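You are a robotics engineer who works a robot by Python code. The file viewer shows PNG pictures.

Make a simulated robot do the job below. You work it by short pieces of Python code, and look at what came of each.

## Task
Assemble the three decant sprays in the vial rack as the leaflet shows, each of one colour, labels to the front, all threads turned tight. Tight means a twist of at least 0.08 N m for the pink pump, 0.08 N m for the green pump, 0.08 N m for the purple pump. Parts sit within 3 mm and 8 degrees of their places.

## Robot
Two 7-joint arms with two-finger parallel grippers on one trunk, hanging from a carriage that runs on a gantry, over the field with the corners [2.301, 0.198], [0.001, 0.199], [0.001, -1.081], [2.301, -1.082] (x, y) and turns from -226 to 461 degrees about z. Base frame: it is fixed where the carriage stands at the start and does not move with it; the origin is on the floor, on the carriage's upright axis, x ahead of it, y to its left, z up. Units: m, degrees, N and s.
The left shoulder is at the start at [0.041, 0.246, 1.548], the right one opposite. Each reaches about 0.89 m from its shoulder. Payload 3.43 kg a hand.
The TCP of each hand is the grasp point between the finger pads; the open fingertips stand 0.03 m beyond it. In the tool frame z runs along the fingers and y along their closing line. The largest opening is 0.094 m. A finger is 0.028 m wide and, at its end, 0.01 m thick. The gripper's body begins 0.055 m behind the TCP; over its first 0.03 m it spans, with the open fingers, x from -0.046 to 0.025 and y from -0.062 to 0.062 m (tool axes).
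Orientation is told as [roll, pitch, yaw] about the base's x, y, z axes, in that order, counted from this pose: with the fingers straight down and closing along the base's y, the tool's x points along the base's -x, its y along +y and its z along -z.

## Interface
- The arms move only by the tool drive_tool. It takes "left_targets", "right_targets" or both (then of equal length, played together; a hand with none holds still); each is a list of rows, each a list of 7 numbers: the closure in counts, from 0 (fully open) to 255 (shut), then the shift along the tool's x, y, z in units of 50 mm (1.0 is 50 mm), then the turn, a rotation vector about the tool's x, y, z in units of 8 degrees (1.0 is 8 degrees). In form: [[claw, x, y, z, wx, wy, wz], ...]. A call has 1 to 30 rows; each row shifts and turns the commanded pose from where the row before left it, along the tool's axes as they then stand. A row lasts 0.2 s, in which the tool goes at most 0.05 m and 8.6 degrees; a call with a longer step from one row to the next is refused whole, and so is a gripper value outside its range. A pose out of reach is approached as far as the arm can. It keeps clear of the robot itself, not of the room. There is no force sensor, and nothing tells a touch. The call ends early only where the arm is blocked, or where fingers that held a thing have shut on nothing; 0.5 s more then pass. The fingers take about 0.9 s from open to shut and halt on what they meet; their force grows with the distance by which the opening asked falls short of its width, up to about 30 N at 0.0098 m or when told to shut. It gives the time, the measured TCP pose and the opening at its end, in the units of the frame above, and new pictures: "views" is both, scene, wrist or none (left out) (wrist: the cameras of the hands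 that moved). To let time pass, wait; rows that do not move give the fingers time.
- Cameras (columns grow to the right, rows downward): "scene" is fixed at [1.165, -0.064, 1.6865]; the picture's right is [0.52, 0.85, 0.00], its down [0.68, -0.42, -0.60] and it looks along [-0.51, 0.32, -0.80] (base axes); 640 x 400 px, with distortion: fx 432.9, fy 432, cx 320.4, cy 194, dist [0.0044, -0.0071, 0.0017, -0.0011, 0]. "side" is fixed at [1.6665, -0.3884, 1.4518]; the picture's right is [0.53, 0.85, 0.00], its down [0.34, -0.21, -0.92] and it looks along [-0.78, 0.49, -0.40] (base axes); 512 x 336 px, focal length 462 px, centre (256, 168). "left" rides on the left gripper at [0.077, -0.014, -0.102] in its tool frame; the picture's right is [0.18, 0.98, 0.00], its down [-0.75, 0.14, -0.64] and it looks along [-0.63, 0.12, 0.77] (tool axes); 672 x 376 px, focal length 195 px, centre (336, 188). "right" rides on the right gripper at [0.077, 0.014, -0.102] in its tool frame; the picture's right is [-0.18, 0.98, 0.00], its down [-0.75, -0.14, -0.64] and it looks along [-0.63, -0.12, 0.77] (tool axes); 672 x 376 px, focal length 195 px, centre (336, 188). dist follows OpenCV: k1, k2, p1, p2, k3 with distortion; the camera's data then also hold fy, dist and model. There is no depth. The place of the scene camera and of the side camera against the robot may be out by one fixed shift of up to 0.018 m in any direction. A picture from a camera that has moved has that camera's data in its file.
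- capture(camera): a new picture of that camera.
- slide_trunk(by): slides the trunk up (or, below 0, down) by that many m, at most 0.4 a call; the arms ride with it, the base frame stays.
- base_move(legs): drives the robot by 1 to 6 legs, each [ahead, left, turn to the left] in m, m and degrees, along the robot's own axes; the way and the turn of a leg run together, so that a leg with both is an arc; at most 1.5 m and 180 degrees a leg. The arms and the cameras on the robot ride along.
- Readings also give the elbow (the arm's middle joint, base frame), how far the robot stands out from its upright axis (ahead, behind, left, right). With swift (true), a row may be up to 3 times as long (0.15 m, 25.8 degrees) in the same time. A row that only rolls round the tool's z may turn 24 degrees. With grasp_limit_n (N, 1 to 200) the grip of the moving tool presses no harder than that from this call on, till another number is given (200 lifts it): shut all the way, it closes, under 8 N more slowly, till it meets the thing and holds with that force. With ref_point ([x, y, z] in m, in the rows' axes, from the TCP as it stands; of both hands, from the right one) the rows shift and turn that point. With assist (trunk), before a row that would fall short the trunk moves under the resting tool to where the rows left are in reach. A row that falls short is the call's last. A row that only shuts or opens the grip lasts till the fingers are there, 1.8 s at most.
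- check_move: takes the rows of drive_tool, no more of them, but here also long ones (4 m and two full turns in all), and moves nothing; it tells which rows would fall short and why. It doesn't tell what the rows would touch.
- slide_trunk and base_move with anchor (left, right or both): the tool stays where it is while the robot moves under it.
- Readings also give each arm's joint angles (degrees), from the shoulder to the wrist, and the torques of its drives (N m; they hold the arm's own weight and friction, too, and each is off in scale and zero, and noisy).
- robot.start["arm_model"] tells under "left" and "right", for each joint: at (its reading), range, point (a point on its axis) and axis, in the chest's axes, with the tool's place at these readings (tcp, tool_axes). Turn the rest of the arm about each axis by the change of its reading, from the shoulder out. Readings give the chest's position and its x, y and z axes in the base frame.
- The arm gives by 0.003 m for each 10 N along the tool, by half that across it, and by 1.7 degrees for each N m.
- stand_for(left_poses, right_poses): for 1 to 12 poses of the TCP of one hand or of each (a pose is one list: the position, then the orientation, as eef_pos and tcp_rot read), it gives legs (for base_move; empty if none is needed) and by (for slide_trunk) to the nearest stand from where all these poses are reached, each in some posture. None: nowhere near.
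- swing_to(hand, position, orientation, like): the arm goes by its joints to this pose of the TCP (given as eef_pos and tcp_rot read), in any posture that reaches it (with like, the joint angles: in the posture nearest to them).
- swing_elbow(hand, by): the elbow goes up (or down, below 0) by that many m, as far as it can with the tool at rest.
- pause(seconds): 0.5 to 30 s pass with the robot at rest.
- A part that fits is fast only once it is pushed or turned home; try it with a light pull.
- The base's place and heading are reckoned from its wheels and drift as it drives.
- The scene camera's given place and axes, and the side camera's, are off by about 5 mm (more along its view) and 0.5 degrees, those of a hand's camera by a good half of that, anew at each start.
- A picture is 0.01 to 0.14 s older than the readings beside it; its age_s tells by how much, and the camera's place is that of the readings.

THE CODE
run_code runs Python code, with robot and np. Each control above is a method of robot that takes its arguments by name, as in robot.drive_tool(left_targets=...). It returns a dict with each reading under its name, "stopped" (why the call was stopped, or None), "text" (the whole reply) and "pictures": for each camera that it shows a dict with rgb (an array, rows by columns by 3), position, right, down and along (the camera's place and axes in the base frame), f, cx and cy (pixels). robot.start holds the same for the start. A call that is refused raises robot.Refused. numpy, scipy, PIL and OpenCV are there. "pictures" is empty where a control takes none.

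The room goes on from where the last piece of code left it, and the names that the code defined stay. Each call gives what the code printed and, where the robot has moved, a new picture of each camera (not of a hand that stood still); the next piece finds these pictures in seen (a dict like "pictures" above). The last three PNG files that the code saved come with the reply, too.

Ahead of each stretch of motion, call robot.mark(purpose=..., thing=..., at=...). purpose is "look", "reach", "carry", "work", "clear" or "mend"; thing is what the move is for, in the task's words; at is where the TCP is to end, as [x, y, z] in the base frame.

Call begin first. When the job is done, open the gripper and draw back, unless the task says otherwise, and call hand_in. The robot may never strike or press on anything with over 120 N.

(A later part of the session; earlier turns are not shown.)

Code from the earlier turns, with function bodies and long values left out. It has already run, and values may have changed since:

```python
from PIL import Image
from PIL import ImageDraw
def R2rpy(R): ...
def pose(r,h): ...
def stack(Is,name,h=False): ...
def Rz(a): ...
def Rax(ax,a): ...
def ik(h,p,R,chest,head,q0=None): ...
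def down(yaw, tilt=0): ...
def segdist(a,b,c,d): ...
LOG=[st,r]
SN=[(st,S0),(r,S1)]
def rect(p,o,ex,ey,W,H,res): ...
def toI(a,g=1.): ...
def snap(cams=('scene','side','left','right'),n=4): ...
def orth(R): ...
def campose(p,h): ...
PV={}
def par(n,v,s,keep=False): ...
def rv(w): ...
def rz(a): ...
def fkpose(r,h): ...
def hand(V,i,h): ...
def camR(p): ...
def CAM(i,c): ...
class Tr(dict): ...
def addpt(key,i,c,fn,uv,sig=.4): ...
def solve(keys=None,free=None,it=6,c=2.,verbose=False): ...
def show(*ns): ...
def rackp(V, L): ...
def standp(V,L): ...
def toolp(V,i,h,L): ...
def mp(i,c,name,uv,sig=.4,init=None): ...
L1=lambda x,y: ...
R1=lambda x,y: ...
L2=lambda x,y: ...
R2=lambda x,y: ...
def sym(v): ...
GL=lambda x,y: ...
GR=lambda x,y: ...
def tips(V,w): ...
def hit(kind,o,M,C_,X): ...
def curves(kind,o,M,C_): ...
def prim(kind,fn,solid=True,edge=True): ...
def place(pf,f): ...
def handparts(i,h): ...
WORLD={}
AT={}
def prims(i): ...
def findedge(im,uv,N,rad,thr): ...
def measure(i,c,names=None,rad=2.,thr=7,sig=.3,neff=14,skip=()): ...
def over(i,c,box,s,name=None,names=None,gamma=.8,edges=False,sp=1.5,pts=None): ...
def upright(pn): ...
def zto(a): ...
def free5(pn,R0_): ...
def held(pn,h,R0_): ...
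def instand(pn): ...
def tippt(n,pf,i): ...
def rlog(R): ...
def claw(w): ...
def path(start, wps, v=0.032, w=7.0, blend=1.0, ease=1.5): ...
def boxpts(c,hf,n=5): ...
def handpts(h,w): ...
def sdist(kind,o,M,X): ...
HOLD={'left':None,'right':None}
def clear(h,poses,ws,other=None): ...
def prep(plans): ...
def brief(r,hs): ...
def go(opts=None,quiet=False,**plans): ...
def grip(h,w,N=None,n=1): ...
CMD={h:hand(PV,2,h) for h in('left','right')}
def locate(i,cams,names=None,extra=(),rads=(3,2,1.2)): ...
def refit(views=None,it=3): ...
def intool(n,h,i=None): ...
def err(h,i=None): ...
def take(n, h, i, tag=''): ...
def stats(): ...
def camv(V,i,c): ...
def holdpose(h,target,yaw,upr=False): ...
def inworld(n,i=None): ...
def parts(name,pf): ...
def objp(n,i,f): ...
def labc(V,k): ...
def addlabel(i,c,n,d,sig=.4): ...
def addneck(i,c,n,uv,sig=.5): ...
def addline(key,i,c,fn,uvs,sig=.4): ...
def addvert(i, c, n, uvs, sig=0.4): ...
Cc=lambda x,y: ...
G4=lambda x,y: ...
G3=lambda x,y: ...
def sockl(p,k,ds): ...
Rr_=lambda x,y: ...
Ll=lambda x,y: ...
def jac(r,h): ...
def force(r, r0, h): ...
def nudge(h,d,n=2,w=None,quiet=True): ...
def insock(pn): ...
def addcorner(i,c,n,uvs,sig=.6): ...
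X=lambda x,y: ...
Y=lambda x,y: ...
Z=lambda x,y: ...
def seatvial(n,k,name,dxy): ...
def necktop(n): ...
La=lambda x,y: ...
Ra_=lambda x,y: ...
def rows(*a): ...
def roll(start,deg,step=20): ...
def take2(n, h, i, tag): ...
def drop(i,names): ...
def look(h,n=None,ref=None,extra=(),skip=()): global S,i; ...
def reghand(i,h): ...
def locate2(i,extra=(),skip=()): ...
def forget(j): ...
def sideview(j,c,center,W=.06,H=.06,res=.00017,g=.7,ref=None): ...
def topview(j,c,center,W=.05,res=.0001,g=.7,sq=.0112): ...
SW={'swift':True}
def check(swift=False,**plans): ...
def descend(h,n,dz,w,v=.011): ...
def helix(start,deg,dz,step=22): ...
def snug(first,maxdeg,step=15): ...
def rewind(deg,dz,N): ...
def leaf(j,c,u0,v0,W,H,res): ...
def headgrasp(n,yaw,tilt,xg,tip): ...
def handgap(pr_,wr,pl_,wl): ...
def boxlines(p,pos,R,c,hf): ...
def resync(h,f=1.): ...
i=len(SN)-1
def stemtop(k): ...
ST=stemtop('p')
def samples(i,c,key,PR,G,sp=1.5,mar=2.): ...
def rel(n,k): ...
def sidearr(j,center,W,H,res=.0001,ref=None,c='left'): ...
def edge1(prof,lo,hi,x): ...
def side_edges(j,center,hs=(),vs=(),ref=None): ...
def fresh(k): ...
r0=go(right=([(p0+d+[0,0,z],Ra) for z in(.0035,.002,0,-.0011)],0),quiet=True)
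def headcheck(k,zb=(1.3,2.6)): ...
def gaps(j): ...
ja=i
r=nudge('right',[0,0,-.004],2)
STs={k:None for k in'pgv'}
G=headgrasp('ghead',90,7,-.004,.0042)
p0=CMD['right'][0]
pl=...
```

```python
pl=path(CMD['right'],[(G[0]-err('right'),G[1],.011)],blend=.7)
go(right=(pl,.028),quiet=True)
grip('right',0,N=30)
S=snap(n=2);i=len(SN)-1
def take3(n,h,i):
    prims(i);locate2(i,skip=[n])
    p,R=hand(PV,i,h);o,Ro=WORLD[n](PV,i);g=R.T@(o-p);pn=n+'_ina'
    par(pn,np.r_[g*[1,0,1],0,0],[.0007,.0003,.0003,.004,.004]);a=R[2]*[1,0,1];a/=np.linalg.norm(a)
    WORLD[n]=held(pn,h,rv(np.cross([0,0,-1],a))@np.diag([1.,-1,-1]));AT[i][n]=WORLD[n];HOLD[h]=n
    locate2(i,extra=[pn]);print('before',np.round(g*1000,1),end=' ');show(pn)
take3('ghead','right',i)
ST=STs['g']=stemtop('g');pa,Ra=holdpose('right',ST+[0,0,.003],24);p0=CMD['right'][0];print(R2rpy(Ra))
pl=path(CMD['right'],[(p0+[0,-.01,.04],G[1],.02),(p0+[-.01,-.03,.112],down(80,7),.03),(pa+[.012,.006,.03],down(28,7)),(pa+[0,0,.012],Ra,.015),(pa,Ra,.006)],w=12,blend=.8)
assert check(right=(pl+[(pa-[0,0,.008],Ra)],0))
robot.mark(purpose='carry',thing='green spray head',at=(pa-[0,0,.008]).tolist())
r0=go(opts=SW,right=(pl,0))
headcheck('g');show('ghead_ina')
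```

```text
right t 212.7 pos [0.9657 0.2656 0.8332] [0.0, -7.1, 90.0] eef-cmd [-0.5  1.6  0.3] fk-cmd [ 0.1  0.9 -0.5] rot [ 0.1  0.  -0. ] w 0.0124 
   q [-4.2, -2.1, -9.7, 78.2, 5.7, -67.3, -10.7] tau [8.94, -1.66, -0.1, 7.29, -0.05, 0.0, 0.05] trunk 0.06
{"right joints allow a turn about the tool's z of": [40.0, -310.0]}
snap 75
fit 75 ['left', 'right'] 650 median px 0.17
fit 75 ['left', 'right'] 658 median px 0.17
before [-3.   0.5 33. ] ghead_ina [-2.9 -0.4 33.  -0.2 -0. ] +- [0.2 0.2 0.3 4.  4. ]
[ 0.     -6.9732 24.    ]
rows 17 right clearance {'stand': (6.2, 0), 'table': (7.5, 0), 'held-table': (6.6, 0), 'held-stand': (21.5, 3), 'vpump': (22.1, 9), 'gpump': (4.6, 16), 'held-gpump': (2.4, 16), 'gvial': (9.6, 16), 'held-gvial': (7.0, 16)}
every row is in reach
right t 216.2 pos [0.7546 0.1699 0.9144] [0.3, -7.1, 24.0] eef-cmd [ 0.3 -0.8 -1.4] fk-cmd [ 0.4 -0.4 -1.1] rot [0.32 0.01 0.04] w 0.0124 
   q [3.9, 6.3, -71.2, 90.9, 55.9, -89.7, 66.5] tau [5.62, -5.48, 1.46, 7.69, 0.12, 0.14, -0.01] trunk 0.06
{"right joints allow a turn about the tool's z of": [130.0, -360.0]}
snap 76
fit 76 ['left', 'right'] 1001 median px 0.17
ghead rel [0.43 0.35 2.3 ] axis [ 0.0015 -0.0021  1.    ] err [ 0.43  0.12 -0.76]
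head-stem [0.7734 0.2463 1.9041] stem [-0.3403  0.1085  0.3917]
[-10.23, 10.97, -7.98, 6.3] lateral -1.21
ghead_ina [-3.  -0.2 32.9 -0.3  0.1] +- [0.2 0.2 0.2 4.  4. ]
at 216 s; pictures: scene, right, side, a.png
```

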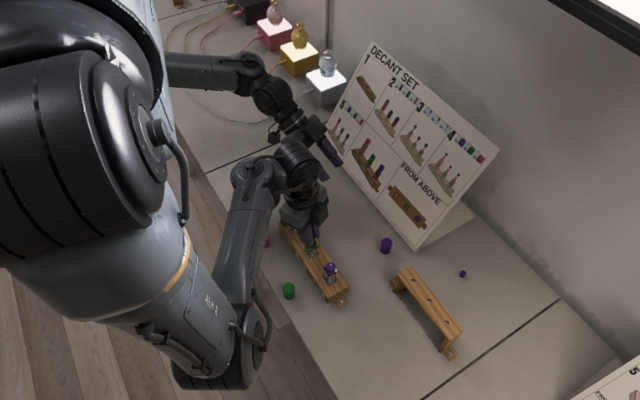

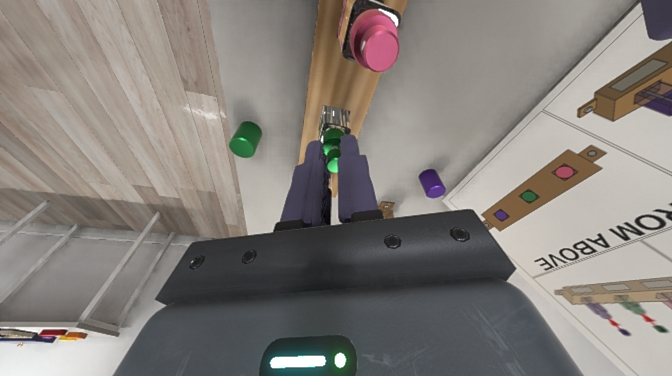

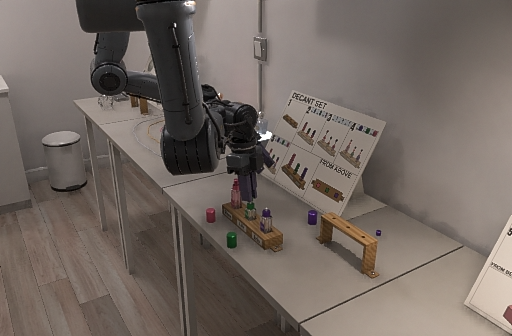

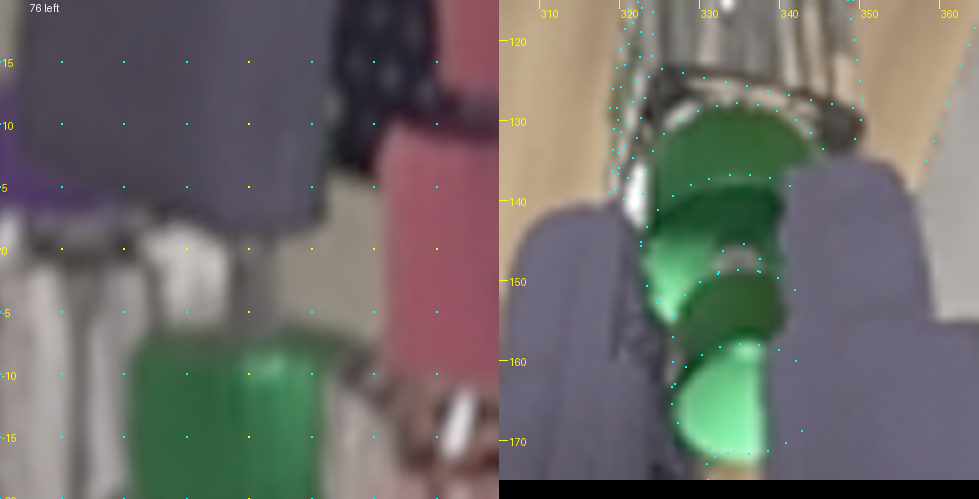

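```python
import inspect
r0=nudge('right',[-.0006,-.0003,-.0017],2)
headcheck('g')
```

```text
snap 77
fit 77 ['left', 'right'] 1006 median px 0.16
ghead rel [0.71 0.38 1.21] axis [ 0.0001 -0.0018  1.    ] err [ 1.24  0.32 -0.03]
head-stem [0.899  0.3379 0.8719] stem [-0.1916  0.0415  0.3373]
[-10.07, 10.93, -7.16, 6.44] lateral -0.7899999999999991
at 217 s; pictures: scene, side, a.png
```

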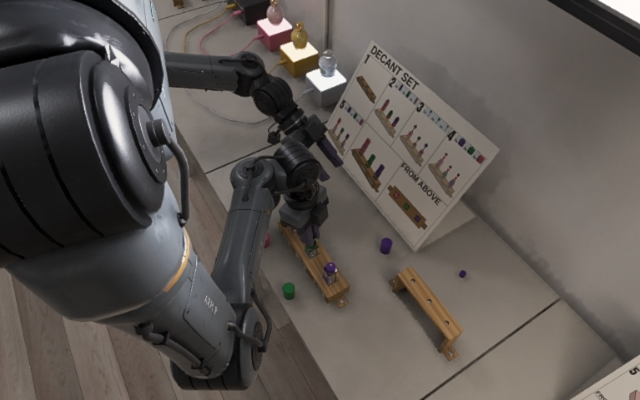

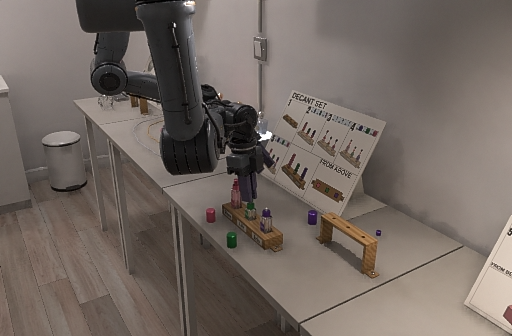

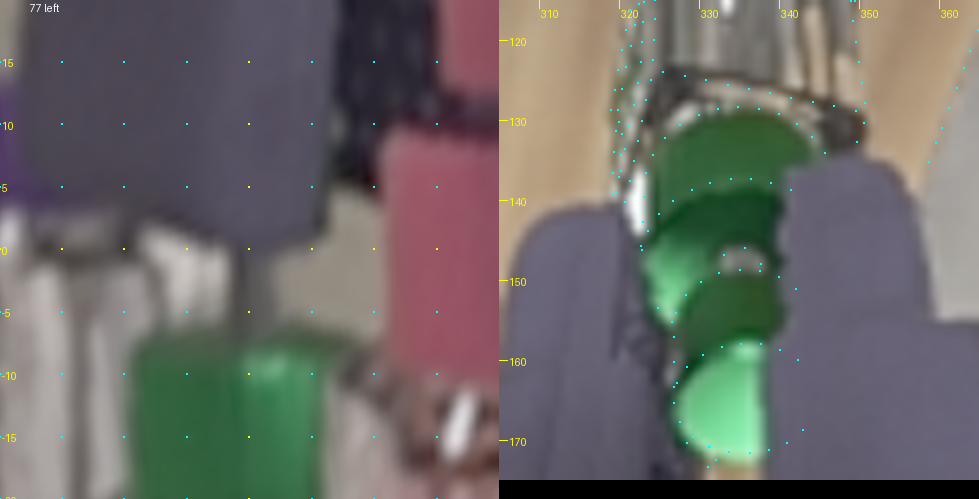

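```python
r0=nudge('right',[-.0008,-.0003,-.0005],2)
headcheck('g')
```

```text
snap 78
fit 78 ['left', 'right'] 1002 median px 0.16
ghead rel [-0.73  0.12 -0.3 ] axis [ 0.0013 -0.0018  1.    ] err [ 0.87  0.55 -0.99]
head-stem [-0.6809  0.0756 -0.5623] stem [-0.0517  0.0471  0.26  ]
[-10.23, 11.04, -7.39, 6.86] lateral -0.669999999999999
at 218 s; pictures: scene, side, a.png
```

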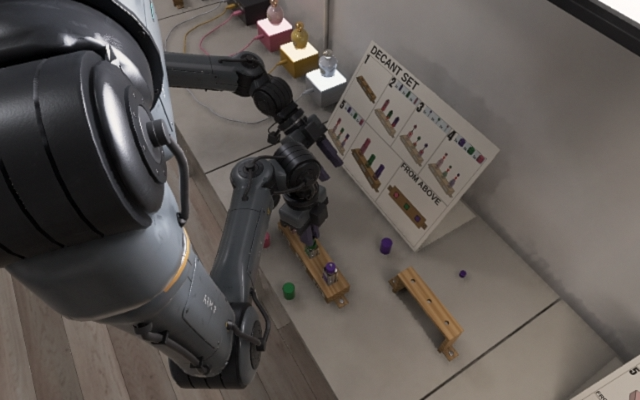

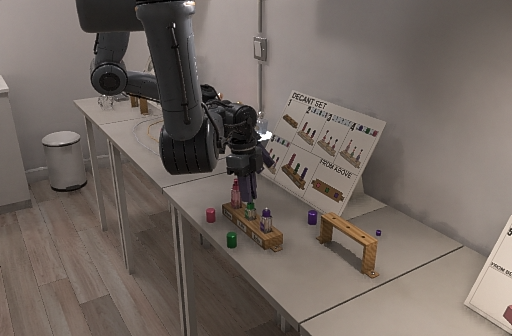

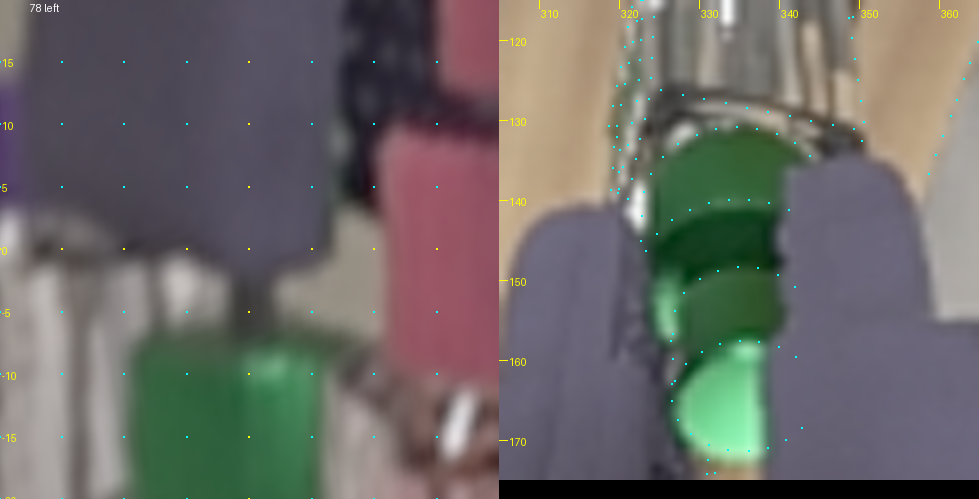

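```python
robot.mark(purpose='work',thing='green spray head',at=(CMD['right'][0]+[0,0,-.007]).tolist())
r=nudge('right',[.0002,-.0001,-.003],2);print(force(r,r0,'right'))
headcheck('g')
```

```text
[-0.7 -0.6 -2.9]
snap 79
fit 79 ['left', 'right'] 1008 median px 0.16
ghead rel [-0.91 -0.09 -2.98] axis [ 0.0018 -0.002   1.    ] err [ 0.58  0.39 -0.72]
head-stem [-0.7903 -0.2207 -3.1687] stem [-0.1205  0.1352  0.1862]
[-10.18, 11.13, -8.13, 7.03] lateral -1.0250000000000012
at 218 s; pictures: scene, right, side, a.png
```

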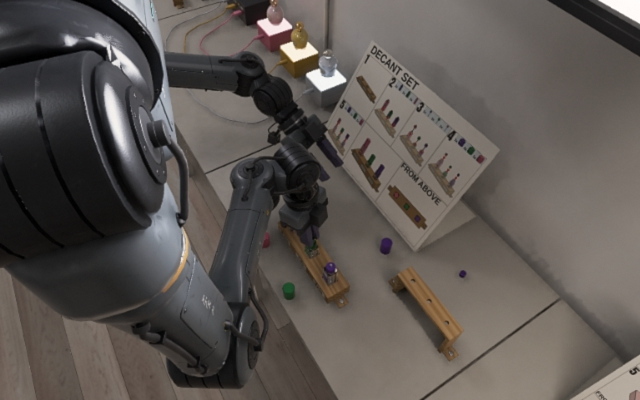

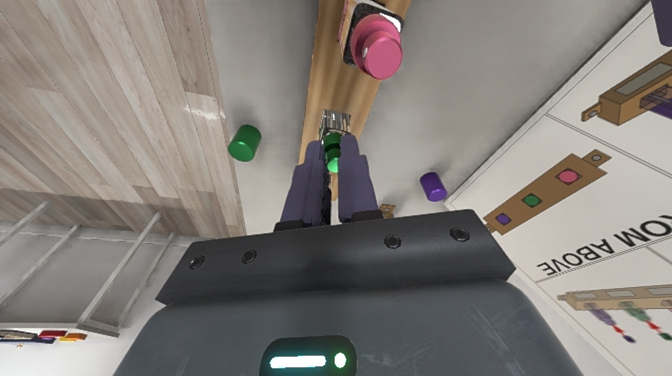

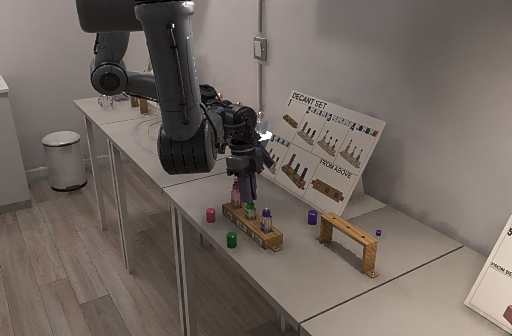

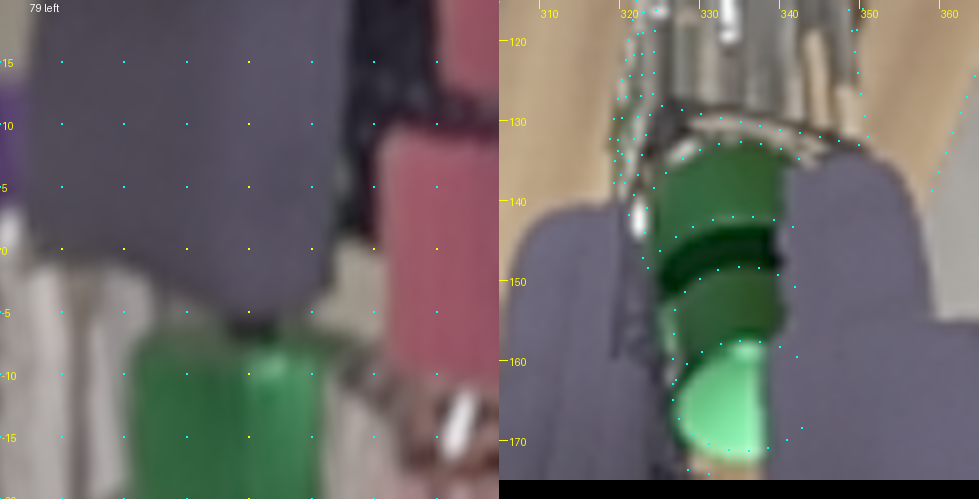

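```python
r=nudge('right',[.0002,0,-.0056],3);print(force(r,r0,'right'))
headcheck('g');show('ghead_ina')
```

```text
[ -2.6   1.4 -14. ]
snap 80
fit 80 ['left', 'right'] 1007 median px 0.16
ghead rel [-0.72  0.15 -4.01] axis [ 0.    -0.003  1.   ] err [0.49 0.78 3.8 ]
head-stem [-0.4006 -0.2612 -3.9902] stem [-0.3219  0.4074 -0.0178]
[-10.31, 10.72, -7.72, 6.61] lateral -0.7599999999999998
ghead_ina [-2.7 -0.3 33.  -0.3  0.1] +- [0.2 0.2 0.2 4.  4. ]
at 219 s; pictures: scene, side, a.png
```

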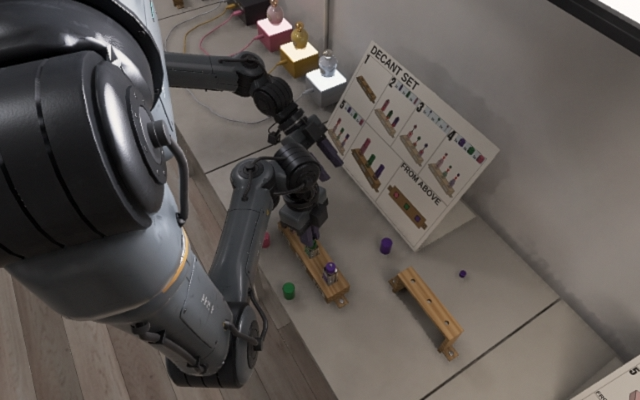

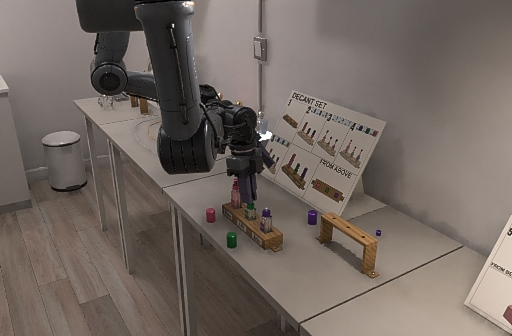

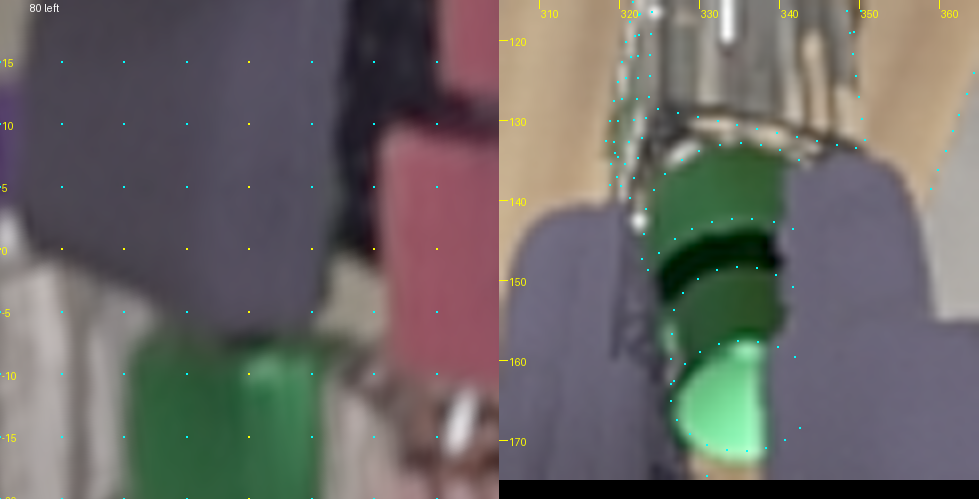

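```python
robot.mark(purpose='work',thing='green spray head (light pull to try the fit)',at=(CMD['right'][0]+[0,0,.0065]).tolist())
r=nudge('right',[.0004,0,.0065],3);print(force(r,r0,'right'))
S=snap(n=2);i=len(SN)-1;print(err('right')*1000)
stack([sideview(j,'left',ST-[0,0,.012],W=.04,H=.06,res=.0001,ref=80) for j in (80,i)],'a.png',True)
```

```text
[-0.5 -0.1 -0.5]
snap 81
Traceback (most recent call last):
  File "code103", line 3, in <module>
    S=snap(n=2);i=len(SN)-1;print(err('right')*1000)
                                  ~~~^^^^^^^^^
  File "code21", line 6, in err
    return hand(PV,i,h)[0]-CMD[h][0]
           ~~~~^^^^^^^^
KeyError: (81, 'right')
at 220 s; pictures: scene, side
```

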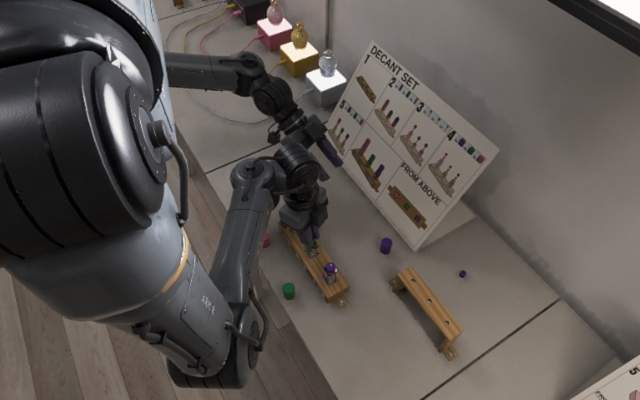

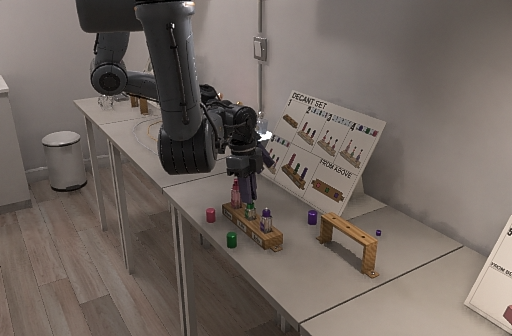

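```python
locate2(i,(),['gpump','gvial']);print(err('right')*1000,(inworld('ghead')[0]-ST)*1000)
stack([sideview(j,'left',ST-[0,0,.012],W=.04,H=.06,res=.0001,ref=80) for j in (80,i)],'a.png',True)
stack([over(j,'right',(305,115,365,175),8,sp=250,gamma=.7) for j in (80,i)],'b.png',True)
```

```text
fit 81 ['left', 'right'] 970 median px 0.17
[ 0.2377  0.4783 -1.5479] [-0.6136 -0.1891 -2.8671]
at 220 s; pictures: a.png, b.png
```

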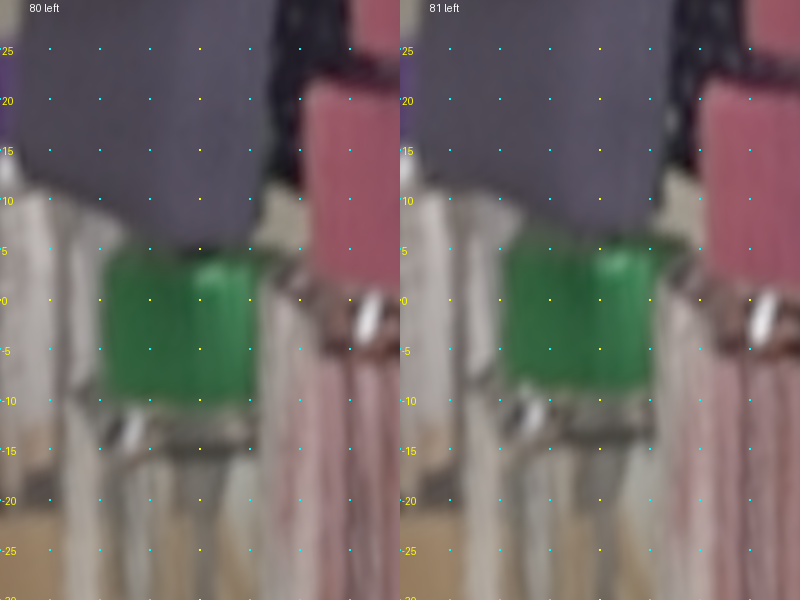

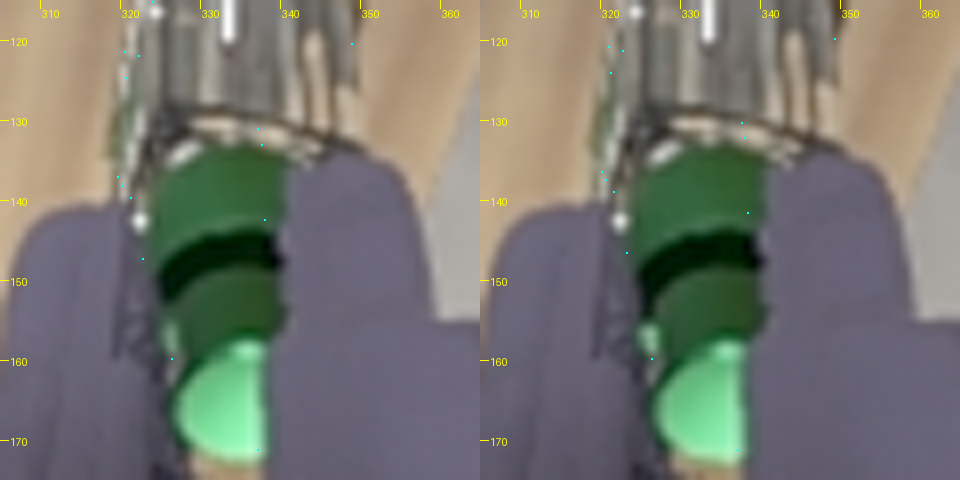

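```python
robot.mark(purpose='clear',thing='green spray head',at=(CMD['right'][0]+[0,0,-.0025]).tolist())
r=nudge('right',[.0003,0,-.0028],1)
r=grip('right',.034)
HOLD['right']=None
par('ghead1',np.r_[ST-[0,0,.0042],0,0],[.001,.001,.0007,.01,.01]);WORLD['ghead']=free5('ghead1',np.eye(3));WORLD['gpump']=free5('gpump2',np.eye(3))
look('right','ghead',ST,extra=['ghead1'])
print([k for k in r.keys()])
print(r['right_joint angles'] if 'right_joint angles' in r else r['text'])
print([ (j['at'],j['range']) for j in robot.start['arm_model']['right']['joints']] if 'joints' in robot.start['arm_model']['right'] else robot.start['arm_model']['right'])
print(inworld('vhead'))
stack([over(i,'right',(295,105,375,185),7,sp=2.5,gamma=.7)],'a.png',True)
```

```text
right t 221.0 pos [0.7543 0.1692 0.9081] [0.3, -7.0, 24.0] eef-cmd [ 0.3 -0.8 -0.6] fk-cmd [ 0.7 -0.4 -1.2] rot [0.28 0.1  0.04] w 0.0343 
   q [2.6, 5.6, -69.7, 89.7, 55.2, -87.9, 65.9] tau [4.95, -6.55, 1.38, 7.23, 0.05, -0.03, 0.02] trunk 0.06
{"right joints allow a turn about the tool's z of": [140.0, -360.0]}
snap 82
fit 82 ['left', 'right'] 1094 median px 0.18
ghead rel [-0.52 -0.06 -3.89] axis [-0.0008 -0.      1.    ] err [ 0.63  0.17 -1.24]
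['stopped', 'text', 'time', 'left_eef_pos', 'left_tcp_rot', 'left_gripper_width', 'left_joint angles', 'left_joint torques', 'left_elbow', 'right_eef_pos', 'right_tcp_rot', 'right_gripper_width', 'right_joint angles', 'right_joint torques', 'right_elbow', "right joints allow a turn about the tool's z of", 'trunk travel left (down, up)', 'robot x, y, heading', 'stands out', 'chest position', 'chest axes', 'pictures']
[2.6, 5.6, -69.7, 89.7, 55.2, -87.9, 65.9]
{'at': [11.4, -4.27, -26.46, 88.74, 6.91, -100.92, 19.95], 'range': [[-66.0, 170.0], [-23.0, 147.0], [-147.0, 147.0], [2.0, 144.0], [-84.0, 84.0], [-115.0, 115.0], [-172.0, 172.0]], 'point': [[0.04, -0.1732, 0.0], [0.04, -0.2462, 0.0], [0.06, -0.2386, -0.0993], [0.134, -0.2071, -0.3246], [0.3873, -0.0789, -0.3021], [0.4595, -0.0527, -0.2873], [0.4594, -0.0527, -0.3423]], 'axis': [[0.0, -1.0, 0.0], [-0.9803, 0.0, -0.1977], [0.1972, 0.0744, -0.9775], [0.4499, -0.8928, 0.0228], [0.178, 0.0646, -0.9819], [0.3413, -0.94, 0.0], [0.0, 0.0, -1.0]], 'slides': [False, False, False, False, False, False, False], 'tcp': [0.4594, -0.0527, -0.4773], 'tool_axes': [[-1.0, 0.0, 0.0], [0.0, 1.0, 0.0], [0.0, 0.0, -1.0]]}
(array([0.9697, 0.4359, 0.8001]), array([0., 0., 1.]))
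at 221 s; pictures: scene, right, side, a.png
```

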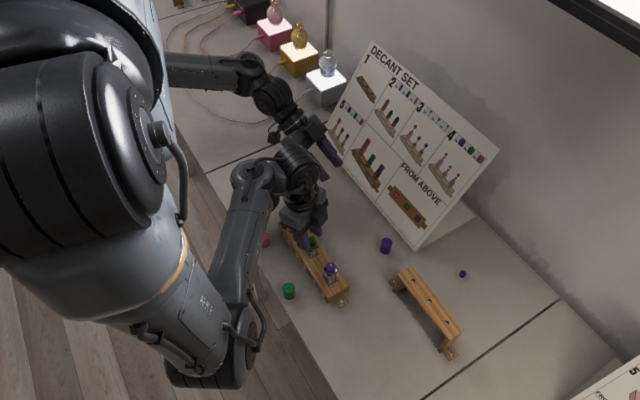

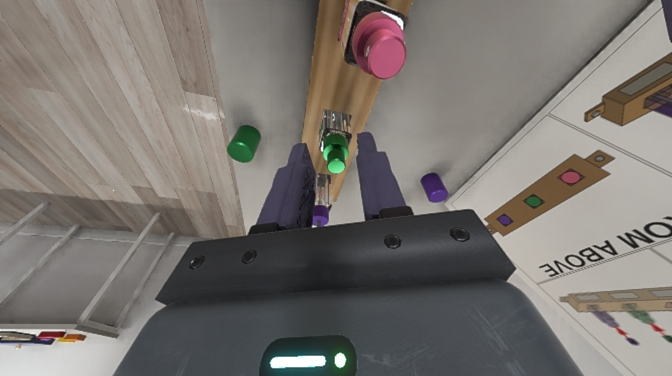

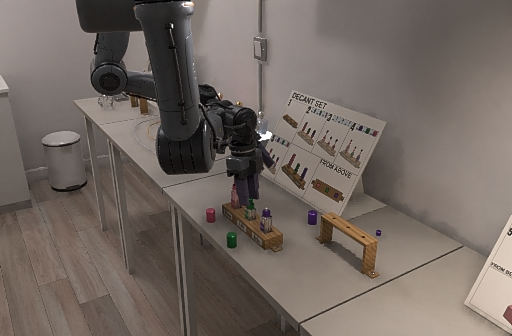

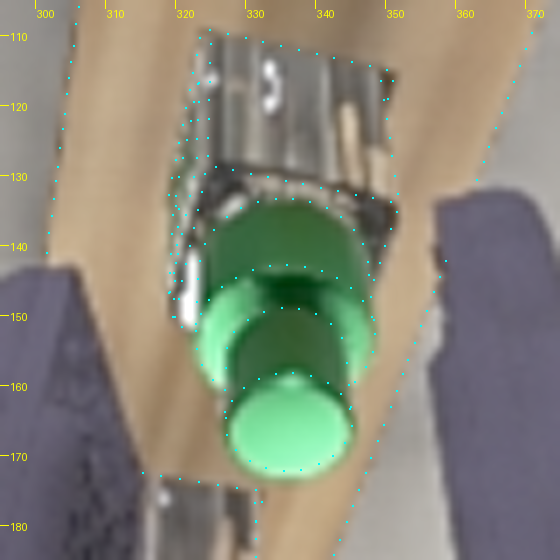

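```python
p0,R0=CMD['right']
for yaw,tilt in((215,0),(215,-6),(200,0),(215,5)):
    G=headgrasp('vhead',yaw,tilt,0,.003)
    pl=path(CMD['right'],[(p0+[0,0,.04],R0),(np.array([.88,.25,.96]),down(100,0)),(G[0]+[0,-.02,.10],down(yaw-10,tilt)),(G[0]+[0,0,.035],G[1]),G],w=20)
    print(yaw,tilt,G[0]);check(right=(pl,.034))
print(SW, LOG[-1]['trunk travel left (down, up)'])
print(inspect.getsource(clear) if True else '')
```

```text
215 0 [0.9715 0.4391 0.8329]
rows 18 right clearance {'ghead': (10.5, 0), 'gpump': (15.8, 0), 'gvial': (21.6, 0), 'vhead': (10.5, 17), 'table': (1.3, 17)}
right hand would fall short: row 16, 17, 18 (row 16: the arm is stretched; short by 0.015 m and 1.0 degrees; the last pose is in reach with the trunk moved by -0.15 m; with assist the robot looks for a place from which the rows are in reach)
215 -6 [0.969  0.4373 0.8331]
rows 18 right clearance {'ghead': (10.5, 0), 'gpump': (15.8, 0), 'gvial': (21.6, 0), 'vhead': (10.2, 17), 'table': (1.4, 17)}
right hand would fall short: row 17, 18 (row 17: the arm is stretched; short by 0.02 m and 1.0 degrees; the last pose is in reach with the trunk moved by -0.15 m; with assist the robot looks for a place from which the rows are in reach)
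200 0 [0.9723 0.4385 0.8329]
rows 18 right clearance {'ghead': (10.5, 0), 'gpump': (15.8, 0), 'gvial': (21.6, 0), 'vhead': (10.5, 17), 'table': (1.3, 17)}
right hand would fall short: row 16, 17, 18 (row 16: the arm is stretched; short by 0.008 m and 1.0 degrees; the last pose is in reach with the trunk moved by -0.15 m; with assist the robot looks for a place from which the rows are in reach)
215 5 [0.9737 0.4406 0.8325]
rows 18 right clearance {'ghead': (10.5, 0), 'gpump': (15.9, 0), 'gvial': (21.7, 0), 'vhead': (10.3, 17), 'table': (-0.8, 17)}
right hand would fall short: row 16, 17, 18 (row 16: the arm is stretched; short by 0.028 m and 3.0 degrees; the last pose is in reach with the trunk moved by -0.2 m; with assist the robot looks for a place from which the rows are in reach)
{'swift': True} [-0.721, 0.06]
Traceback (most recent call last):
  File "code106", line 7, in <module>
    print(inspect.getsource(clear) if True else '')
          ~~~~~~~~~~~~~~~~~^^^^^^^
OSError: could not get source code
at 221 s; pictures: scene, side
```

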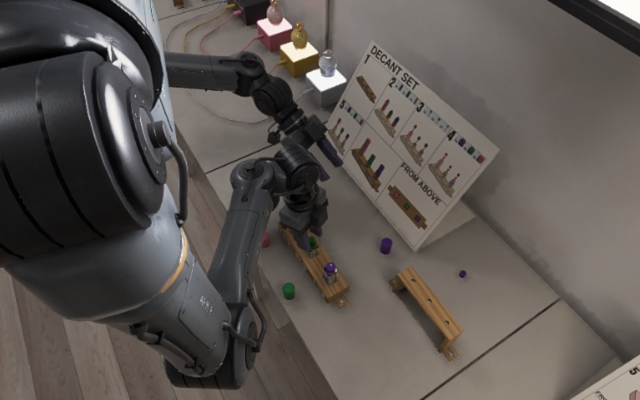

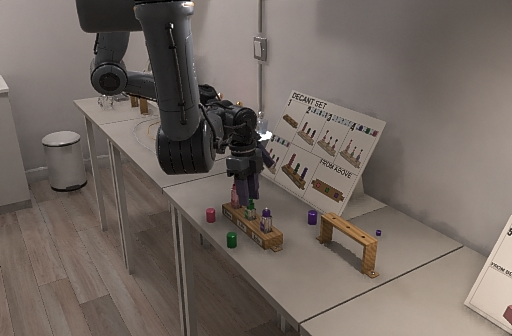

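```python
for yaw,tilt in((250,-15),(250,-20),(240,-20),(250,-25),(230,-25),(90,20)):
    G=headgrasp('vhead',yaw,tilt,0,.005)
    pl=path(CMD['right'],[(p0+[0,0,.04],R0),(np.array([.88,.25,.96]),down(min(100,yaw),0)),(G[0]+[0,-.02,.10],down(yaw-10,tilt/2)),(G[0]+[0,0,.035],G[1]),G],w=20)
    print(yaw,tilt,G[0]);check(right=(pl,.034))
Is=[]
for j in range(70,77):
    print(j,SN[j][0]['right_eef_pos'],SN[j][0]['right_tcp_rot'],SN[j][0]['right_gripper_width'])
    Is.append(Image.fromarray(np.clip(SN[j][1]['right']['rgb'],0,255).astype(np.uint8)).crop((300,110,372,190)).resize((288,320),Image.BICUBIC))
stack([stack(Is[:4],None,True),stack(Is[4:],None,True)],'a.png')
```

```text
250 -15 [0.9667 0.4322 0.8347]
rows 19 right clearance {'ghead': (10.5, 0), 'gpump': (15.8, 0), 'gvial': (21.6, 0), 'vhead': (9.9, 18), 'table': (0.3, 18)}
every row is in reach
250 -20 [0.9659 0.4298 0.8342]
rows 19 right clearance {'ghead': (10.5, 0), 'gpump': (15.8, 0), 'gvial': (21.6, 0), 'vhead': (9.8, 18), 'table': (-1.8, 18)}
every row is in reach
240 -20 [0.9649 0.4306 0.8342]
rows 18 right clearance {'ghead': (10.5, 0), 'gpump': (16.2, 0), 'gvial': (21.9, 0), 'vhead': (9.8, 17), 'table': (-1.8, 17)}
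every row is in reach
250 -25 [0.965  0.4275 0.8335]
rows 19 right clearance {'ghead': (10.5, 0), 'gpump': (15.8, 0), 'gvial': (21.6, 0), 'vhead': (9.7, 18), 'table': (-3.8, 18)}
every row is in reach
230 -25 [0.9624 0.4296 0.8335]
rows 18 right clearance {'ghead': (10.5, 0), 'gpump': (15.8, 0), 'gvial': (21.6, 0), 'vhead': (9.7, 17), 'table': (-3.8, 17), 'leaflet': (24.8, 17)}
every row is in reach
90 20 [0.9712 0.4226 0.8319]
rows 17 right clearance {'ghead': (10.5, 0), 'gpump': (16.0, 0), 'gvial': (21.8, 0), 'stand': (-3.0, 15), 'vhead': (9.9, 16), 'table': (-5.0, 16)}
every row is in reach
70 [0.6817, 0.1732, 0.9363] [0.3, 0.0, 178.1] 0.0124
71 [0.6809, 0.1754, 0.9342] [0.2, 0.0, 178.1] 0.0124
72 [0.6811, 0.1752, 0.9335] [0.0, 0.1, 178.1] 0.0127
73 [0.6811, 0.1734, 0.9357] [0.1, 0.0, 178.1] 0.0127
74 [0.965, 0.2606, 0.856] [-0.1, -7.1, 90.0] 0.0281
75 [0.9657, 0.2656, 0.8332] [0.0, -7.1, 90.0] 0.0124
76 [0.7546, 0.1699, 0.9144] [0.3, -7.1, 24.0] 0.0124
at 221 s; pictures: scene, side, a.png
```

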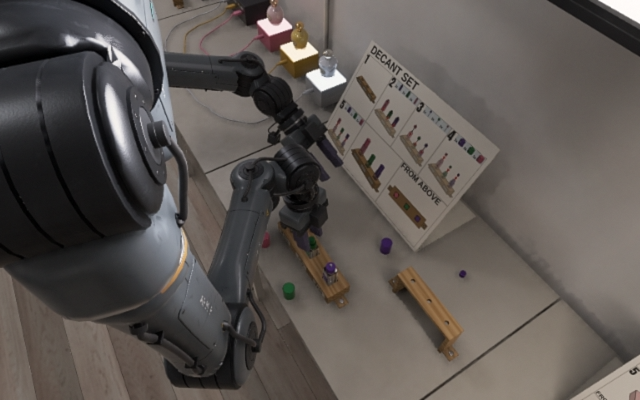

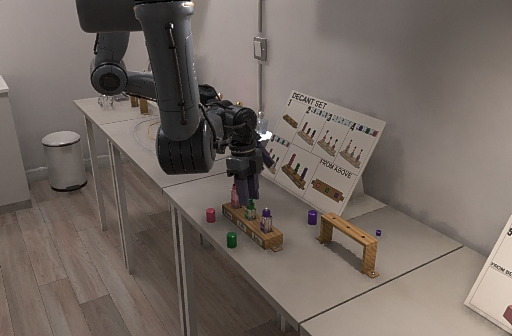

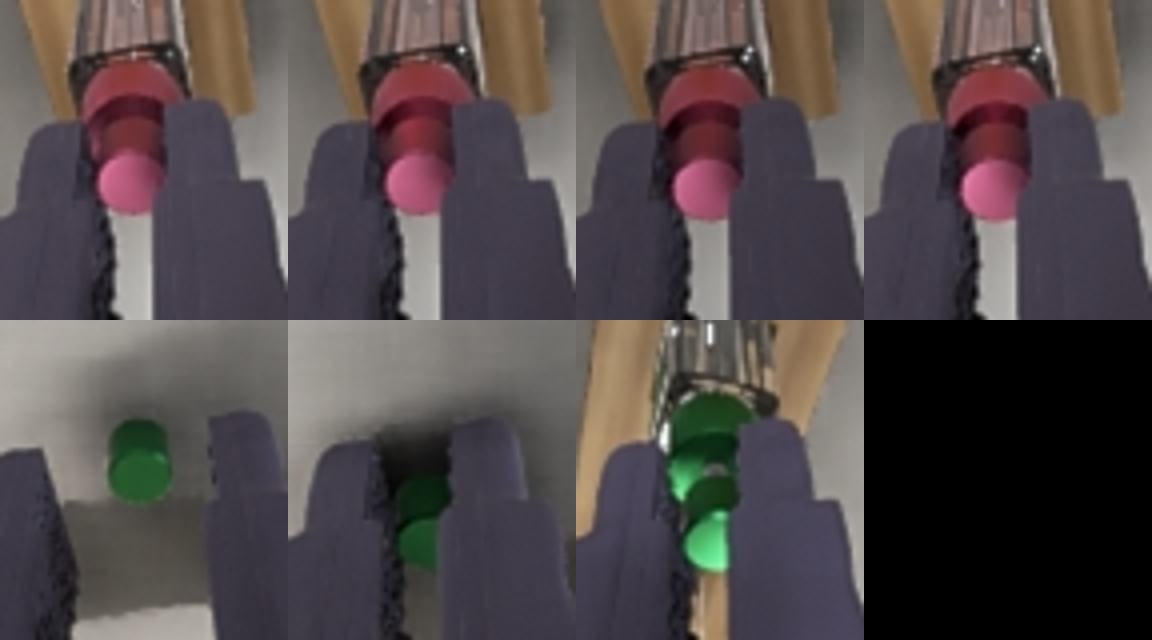

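```python
def gal(c0,js,maxd=.45,top=12):
    L=[]
    for j in js:
        for c in('left','right'):
            if c not in SN[j][1]: continue
            try:p=CAM(j,c)
            except Exception: continue
            d=c0-p['position'];z=d@p['along']
            if z<.03: continue
            u=336+195*(d@p['right'])/z;v=188+195*(d@p['down'])/z
            if 5<u<667 and 5<v<215 and np.linalg.norm(d)<maxd: L.append((j,c,round(np.linalg.norm(d),3),round(z,3),round(np.degrees(np.arctan2(-d[1],-d[0]))),round(np.degrees(np.arcsin(-d[2]/np.linalg.norm(d))))))
    return L
print([k for k in PV if isinstance(k,str) and 'head' in k])
for k in 'pgv':
    print(k,PV.get(k+'head0'))
```

```text
['pvhead', 'pghead', 'head', 'vhead0', 'ghead0', 'phead0', 'phead_ina', 'phead1', 'ghead_ina', 'ghead1']
p [0.7033 0.2157]
g [0.9653 0.272 ]
v [0.9697 0.4359]
at 221 s; pictures: none, as the robot has not moved
```

```python
def tile(j,c,c0,txt,W=.024,res=.00015):
    p=dict(CAM(j,c));d=c0-p['position'];d/=np.linalg.norm(d);ex=np.cross(d,[0,0,1]);ex/=np.linalg.norm(ex);ey=np.cross(d,ex)
    I=toI(rect(p,c0-ex*W/2-ey*W/2,ex,ey,W,W,res),.6);ImageDraw.Draw(I).text((2,2),txt,fill=(255,255,0));return I
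for k,js,fn in(('g',range(0,75),'a.png'),('v',range(0,83),'b.png')):
    c0=np.r_[PV[k+'head0'],.806];L=gal(c0,js,.5)
    U=[];[U.append(l) for l in L if not any(abs(l[4]-u[4])<5 and abs(l[5]-u[5])<4 and abs(l[3]-u[3])<.02 for u in U)]
    print(k,U)
    Is=[tile(l[0],l[1],c0,'%d%s az%d el%d'%(l[0],l[1][0],l[4],l[5])) for l in U]
    stack([stack(Is[a:a+7],None,True) for a in range(0,len(Is),7)],fn)
```

```text
g [(1, 'right', np.float64(0.384), np.float64(0.306), 176, 70), (2, 'right', np.float64(0.328), np.float64(0.26), 176, 67), (3, 'right', np.float64(0.289), np.float64(0.227), -136, 43), (4, 'right', np.float64(0.271), np.float64(0.204), -136, 40), (5, 'left', np.float64(0.244), np.float64(0.202), -178, 48), (5, 'right', np.float64(0.298), np.float64(0.242), -75, 33), (6, 'left', np.float64(0.222), np.float64(0.174), -178, 43), (8, 'left', np.float64(0.17), np.float64(0.124), -175, 18), (10, 'left', np.float64(0.384), np.float64(0.221), -162, 33), (11, 'left', np.float64(0.362), np.float64(0.187), -162, 27), (28, 'left', np.float64(0.479), np.float64(0.426), -176, 14), (29, 'right', np.float64(0.305), np.float64(0.214), -113, 30), (30, 'right', np.float64(0.281), np.float64(0.218), -114, 20), (34, 'right', np.float64(0.294), np.float64(0.263), -127, 42), (35, 'right', np.float64(0.25), np.float64(0.166), -169, 52), (38, 'right', np.float64(0.303), np.float64(0.287), -133, 40), (39, 'right', np.float64(0.285), np.float64(0.245), -162, 43), (40, 'right', np.float64(0.245), np.float64(0.15), -115, 53), (42, 'right', np.float64(0.271), np.float64(0.213), -165, 46), (44, 'right', np.float64(0.23), np.float64(0.204), 11, 76), (46, 'right', np.float64(0.341), np.float64(0.242), -172, 45), (47, 'right', np.float64(0.308), np.float64(0.202), -172, 38), (49, 'right', np.float64(0.295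), np.float64(0.172), -172, 39), (50, 'right', np.float64(0.318), np.float64(0.234), -170, 35), (53, 'right', np.float64(0.265), np.float64(0.255), -6, 57), (74, 'right', np.float64(0.167), np.float64(0.163), -99, 55)]
v [(1, 'right', np.float64(0.415), np.float64(0.403), -131, 60), (2, 'right', np.float64(0.364), np.float64(0.357), -131, 56), (5, 'left', np.float64(0.3), np.float64(0.153), -134, 37), (5, 'right', np.float64(0.441), np.float64(0.402), -82, 21), (7, 'left', np.float64(0.26), np.float64(0.159), -133, 20), (8, 'left', np.float64(0.249), np.float64(0.175), -133, 12), (29, 'right', np.float64(0.447), np.float64(0.375), -105, 20), (30, 'right', np.float64(0.431), np.float64(0.379), -105, 13), (39, 'right', np.float64(0.362), np.float64(0.202), -131, 33), (40, 'right', np.float64(0.362), np.float64(0.193), -103, 33), (44, 'right', np.float64(0.276), np.float64(0.221), -72, 54), (53, 'right', np.float64(0.318), np.float64(0.306), -52, 45)]
at 221 s; pictures: a.png, b.png
```

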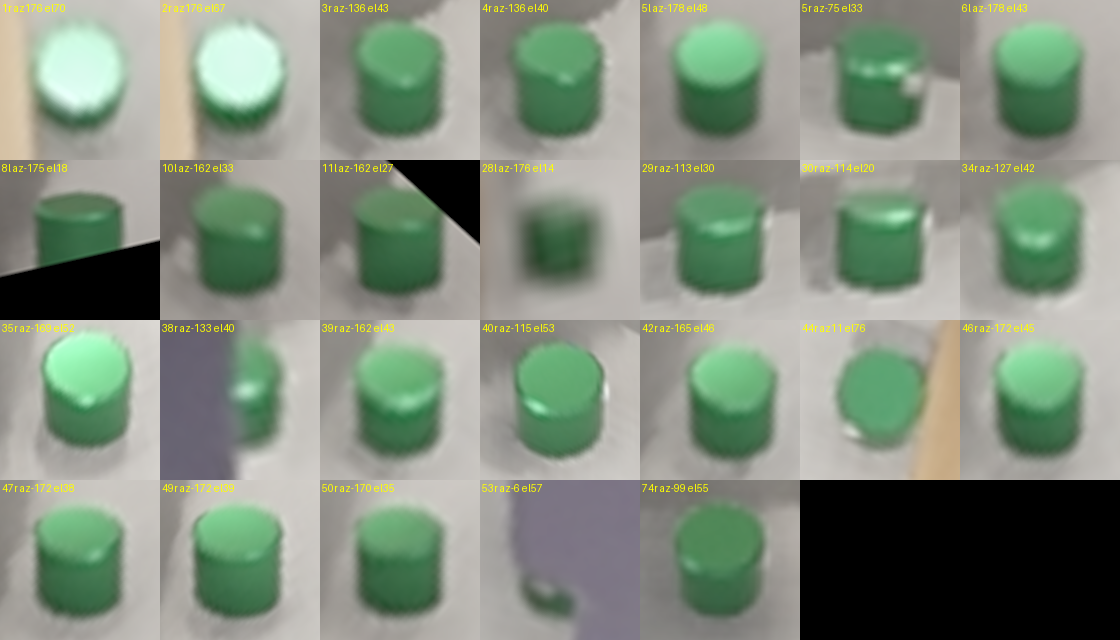

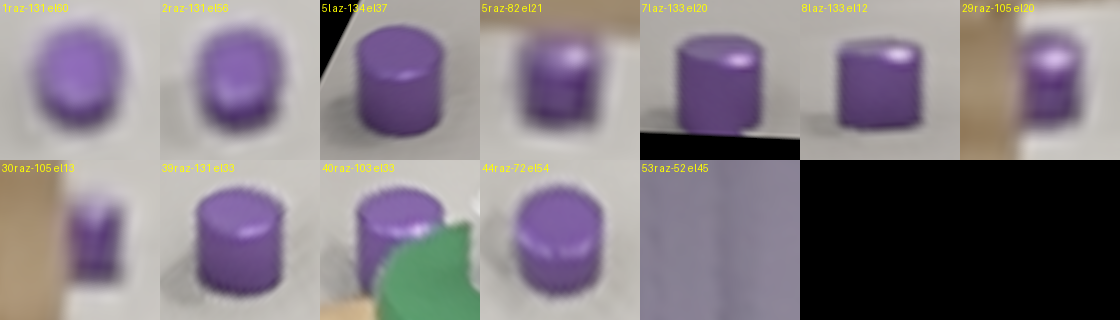

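```python
STv=stemtop('v');print(STv)
for yaw,tilt in((255,-11),(255,-13),(255,-15)):
    G=headgrasp('vhead',yaw,tilt,-.005,.0042)
    pl=path(CMD['right'],[(p0+[0,0,.04],R0),(np.array([.88,.25,.96]),down(min(100,yaw),0)),(G[0]+[0,-.02,.10],down(yaw-10,tilt/2)),(G[0]+[0,0,.035],G[1]),G],w=20)
    print(yaw,tilt,G[0]);check(right=(pl,.034))
g=np.array([-.005,0,.03])-G[1].T@np.array([0,0,.0042])
for fy in(25,50,75,100,125,155):
    R=down(fy,-15);T=STv-R@g
    pl=path(CMD['right'],[(p0+[0,0,.03],R0),(T+[0,0,.02],R),(T-[0,0,.005],R)],w=20)
    print(fy,end=' ');check(right=(pl,.013))
```

```text
[0.8348 0.1733 0.8939]
255 -11 [0.9668 0.4389 0.8344]
rows 19 right clearance {'ghead': (10.5, 0), 'gpump': (16.0, 0), 'gvial': (21.8, 0), 'vhead': (10.1, 18), 'table': (1.5, 18)}
right hand would fall short: row 19 (row 19: joint 7 at its end (1 is at the shoulder); short by 0.008 m and 0.0 degrees; the last pose is in reach with the trunk moved by -0.1 m; with assist the robot looks for a place from which the rows are in reach)
255 -13 [0.9666 0.4379 0.8345]
rows 19 right clearance {'ghead': (10.5, 0), 'gpump': (16.0, 0), 'gvial': (21.8, 0), 'vhead': (10.1, 18), 'table': (0.8, 18)}
every row is in reach
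255 -15 [0.9663 0.4369 0.8345]
rows 19 right clearance {'ghead': (10.5, 0), 'gpump': (16.0, 0), 'gvial': (21.8, 0), 'vhead': (10.0, 18), 'table': (0.1, 18)}
every row is in reach
25 rows 7 right clearance {'ghead': (0.5, 0), 'gpump': (7.7, 0), 'gvial': (17.6, 0), 'vpump': (4.7, 6), 'vvial': (10.5, 6)}
every row is in reach
50 rows 7 right clearance {'ghead': (0.5, 0), 'gpump': (7.8, 0), 'gvial': (17.7, 0), 'vpump': (4.7, 6), 'vvial': (10.6, 6)}
every row is in reach
75 rows 8 right clearance {'ghead': (0.5, 0), 'gpump': (8.2, 0), 'gvial': (18.2, 0), 'vpump': (4.7, 7), 'vvial': (10.7, 7)}
every row is in reach
100 rows 9 right clearance {'ghead': (0.5, 0), 'gpump': (8.4, 0), 'gvial': (18.6, 0), 'vpump': (4.7, 8), 'vvial': (10.7, 8)}
every row is in reach
125 rows 10 right clearance {'ghead': (0.5, 0), 'gpump': (8.7, 0), 'gvial': (18.9, 0), 'vpump': (4.7, 9), 'vvial': (10.7, 9)}
every row is in reach
155 rows 12 right clearance {'ghead': (0.5, 0), 'gpump': (8.3, 0), 'gvial': (18.4, 0), 'vpump': (4.7, 11), 'vvial': (10.7, 11)}
every row is in reach
at 221 s; pictures: scene, side
```

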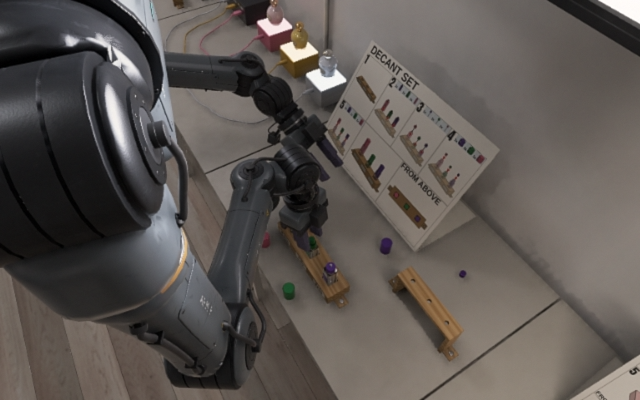

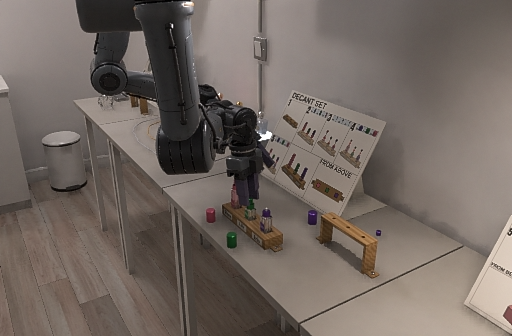

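```python
G=headgrasp('vhead',250,-15,-.004,.0047)
pl=path(CMD['right'],[(p0+[0,0,.035],R0,.02),(np.array([.88,.25,.955]),down(110,0),.04),(G[0]+[0,-.015,.085],down(240,-12),.04),(G[0]+[0,0,.02],G[1],.025)],w=18)
if check(right=(pl,.03)):
    robot.mark(purpose='reach',thing='purple spray head',at=G[0].tolist())
    r=go(opts=SW,right=(pl,.03))
    look('right','vhead',np.r_[PV['vhead0'],.8])
    c0=inworld('vhead')[0]+[0,0,.006];print(gal(c0,[i]))
    stack([tile(i,'right',c0,'',res=.00006),topview(i,'right',c0+[0,0,.002],W=.03,res=.000075,sq=.0065),over(i,'right',(305,120,365,180),7,sp=2.5,gamma=.7)],'a.png',True)
```

```text
rows 20 right clearance {'ghead': (8.6, 0), 'gpump': (12.3, 0), 'gvial': (18.1, 0), 'vhead': (14.7, 19), 'table': (20.7, 19)}
every row is in reach
right t 225.5 pos [0.9672 0.4375 0.8537] [5.9, 6.5, -85.8] eef-cmd [ 0.7  1.3 -1.2] fk-cmd [ 0.6  1.6 -0. ] rot [-9.27 -4.61 23.03] w 0.0305 
   q [42.1, 0.7, -46.3, 25.6, -33.1, -47.6, -133.2] tau [20.94, -2.09, 2.87, 5.75, 0.46, 0.04, 0.06] trunk 0.06
{"right joints allow a turn about the tool's z of": [360.0, -60.0]}
snap 83
fit 83 ['left', 'right'] 190 median px 0.44
vhead rel [0.  0.  0.1] axis [0. 0. 1.] err [ 0.01  2.45 -1.88]
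[(83, 'right', np.float64(0.165), np.float64(0.162), 103, 65)]
at 225 s; pictures: scene, right, side, a.png
```

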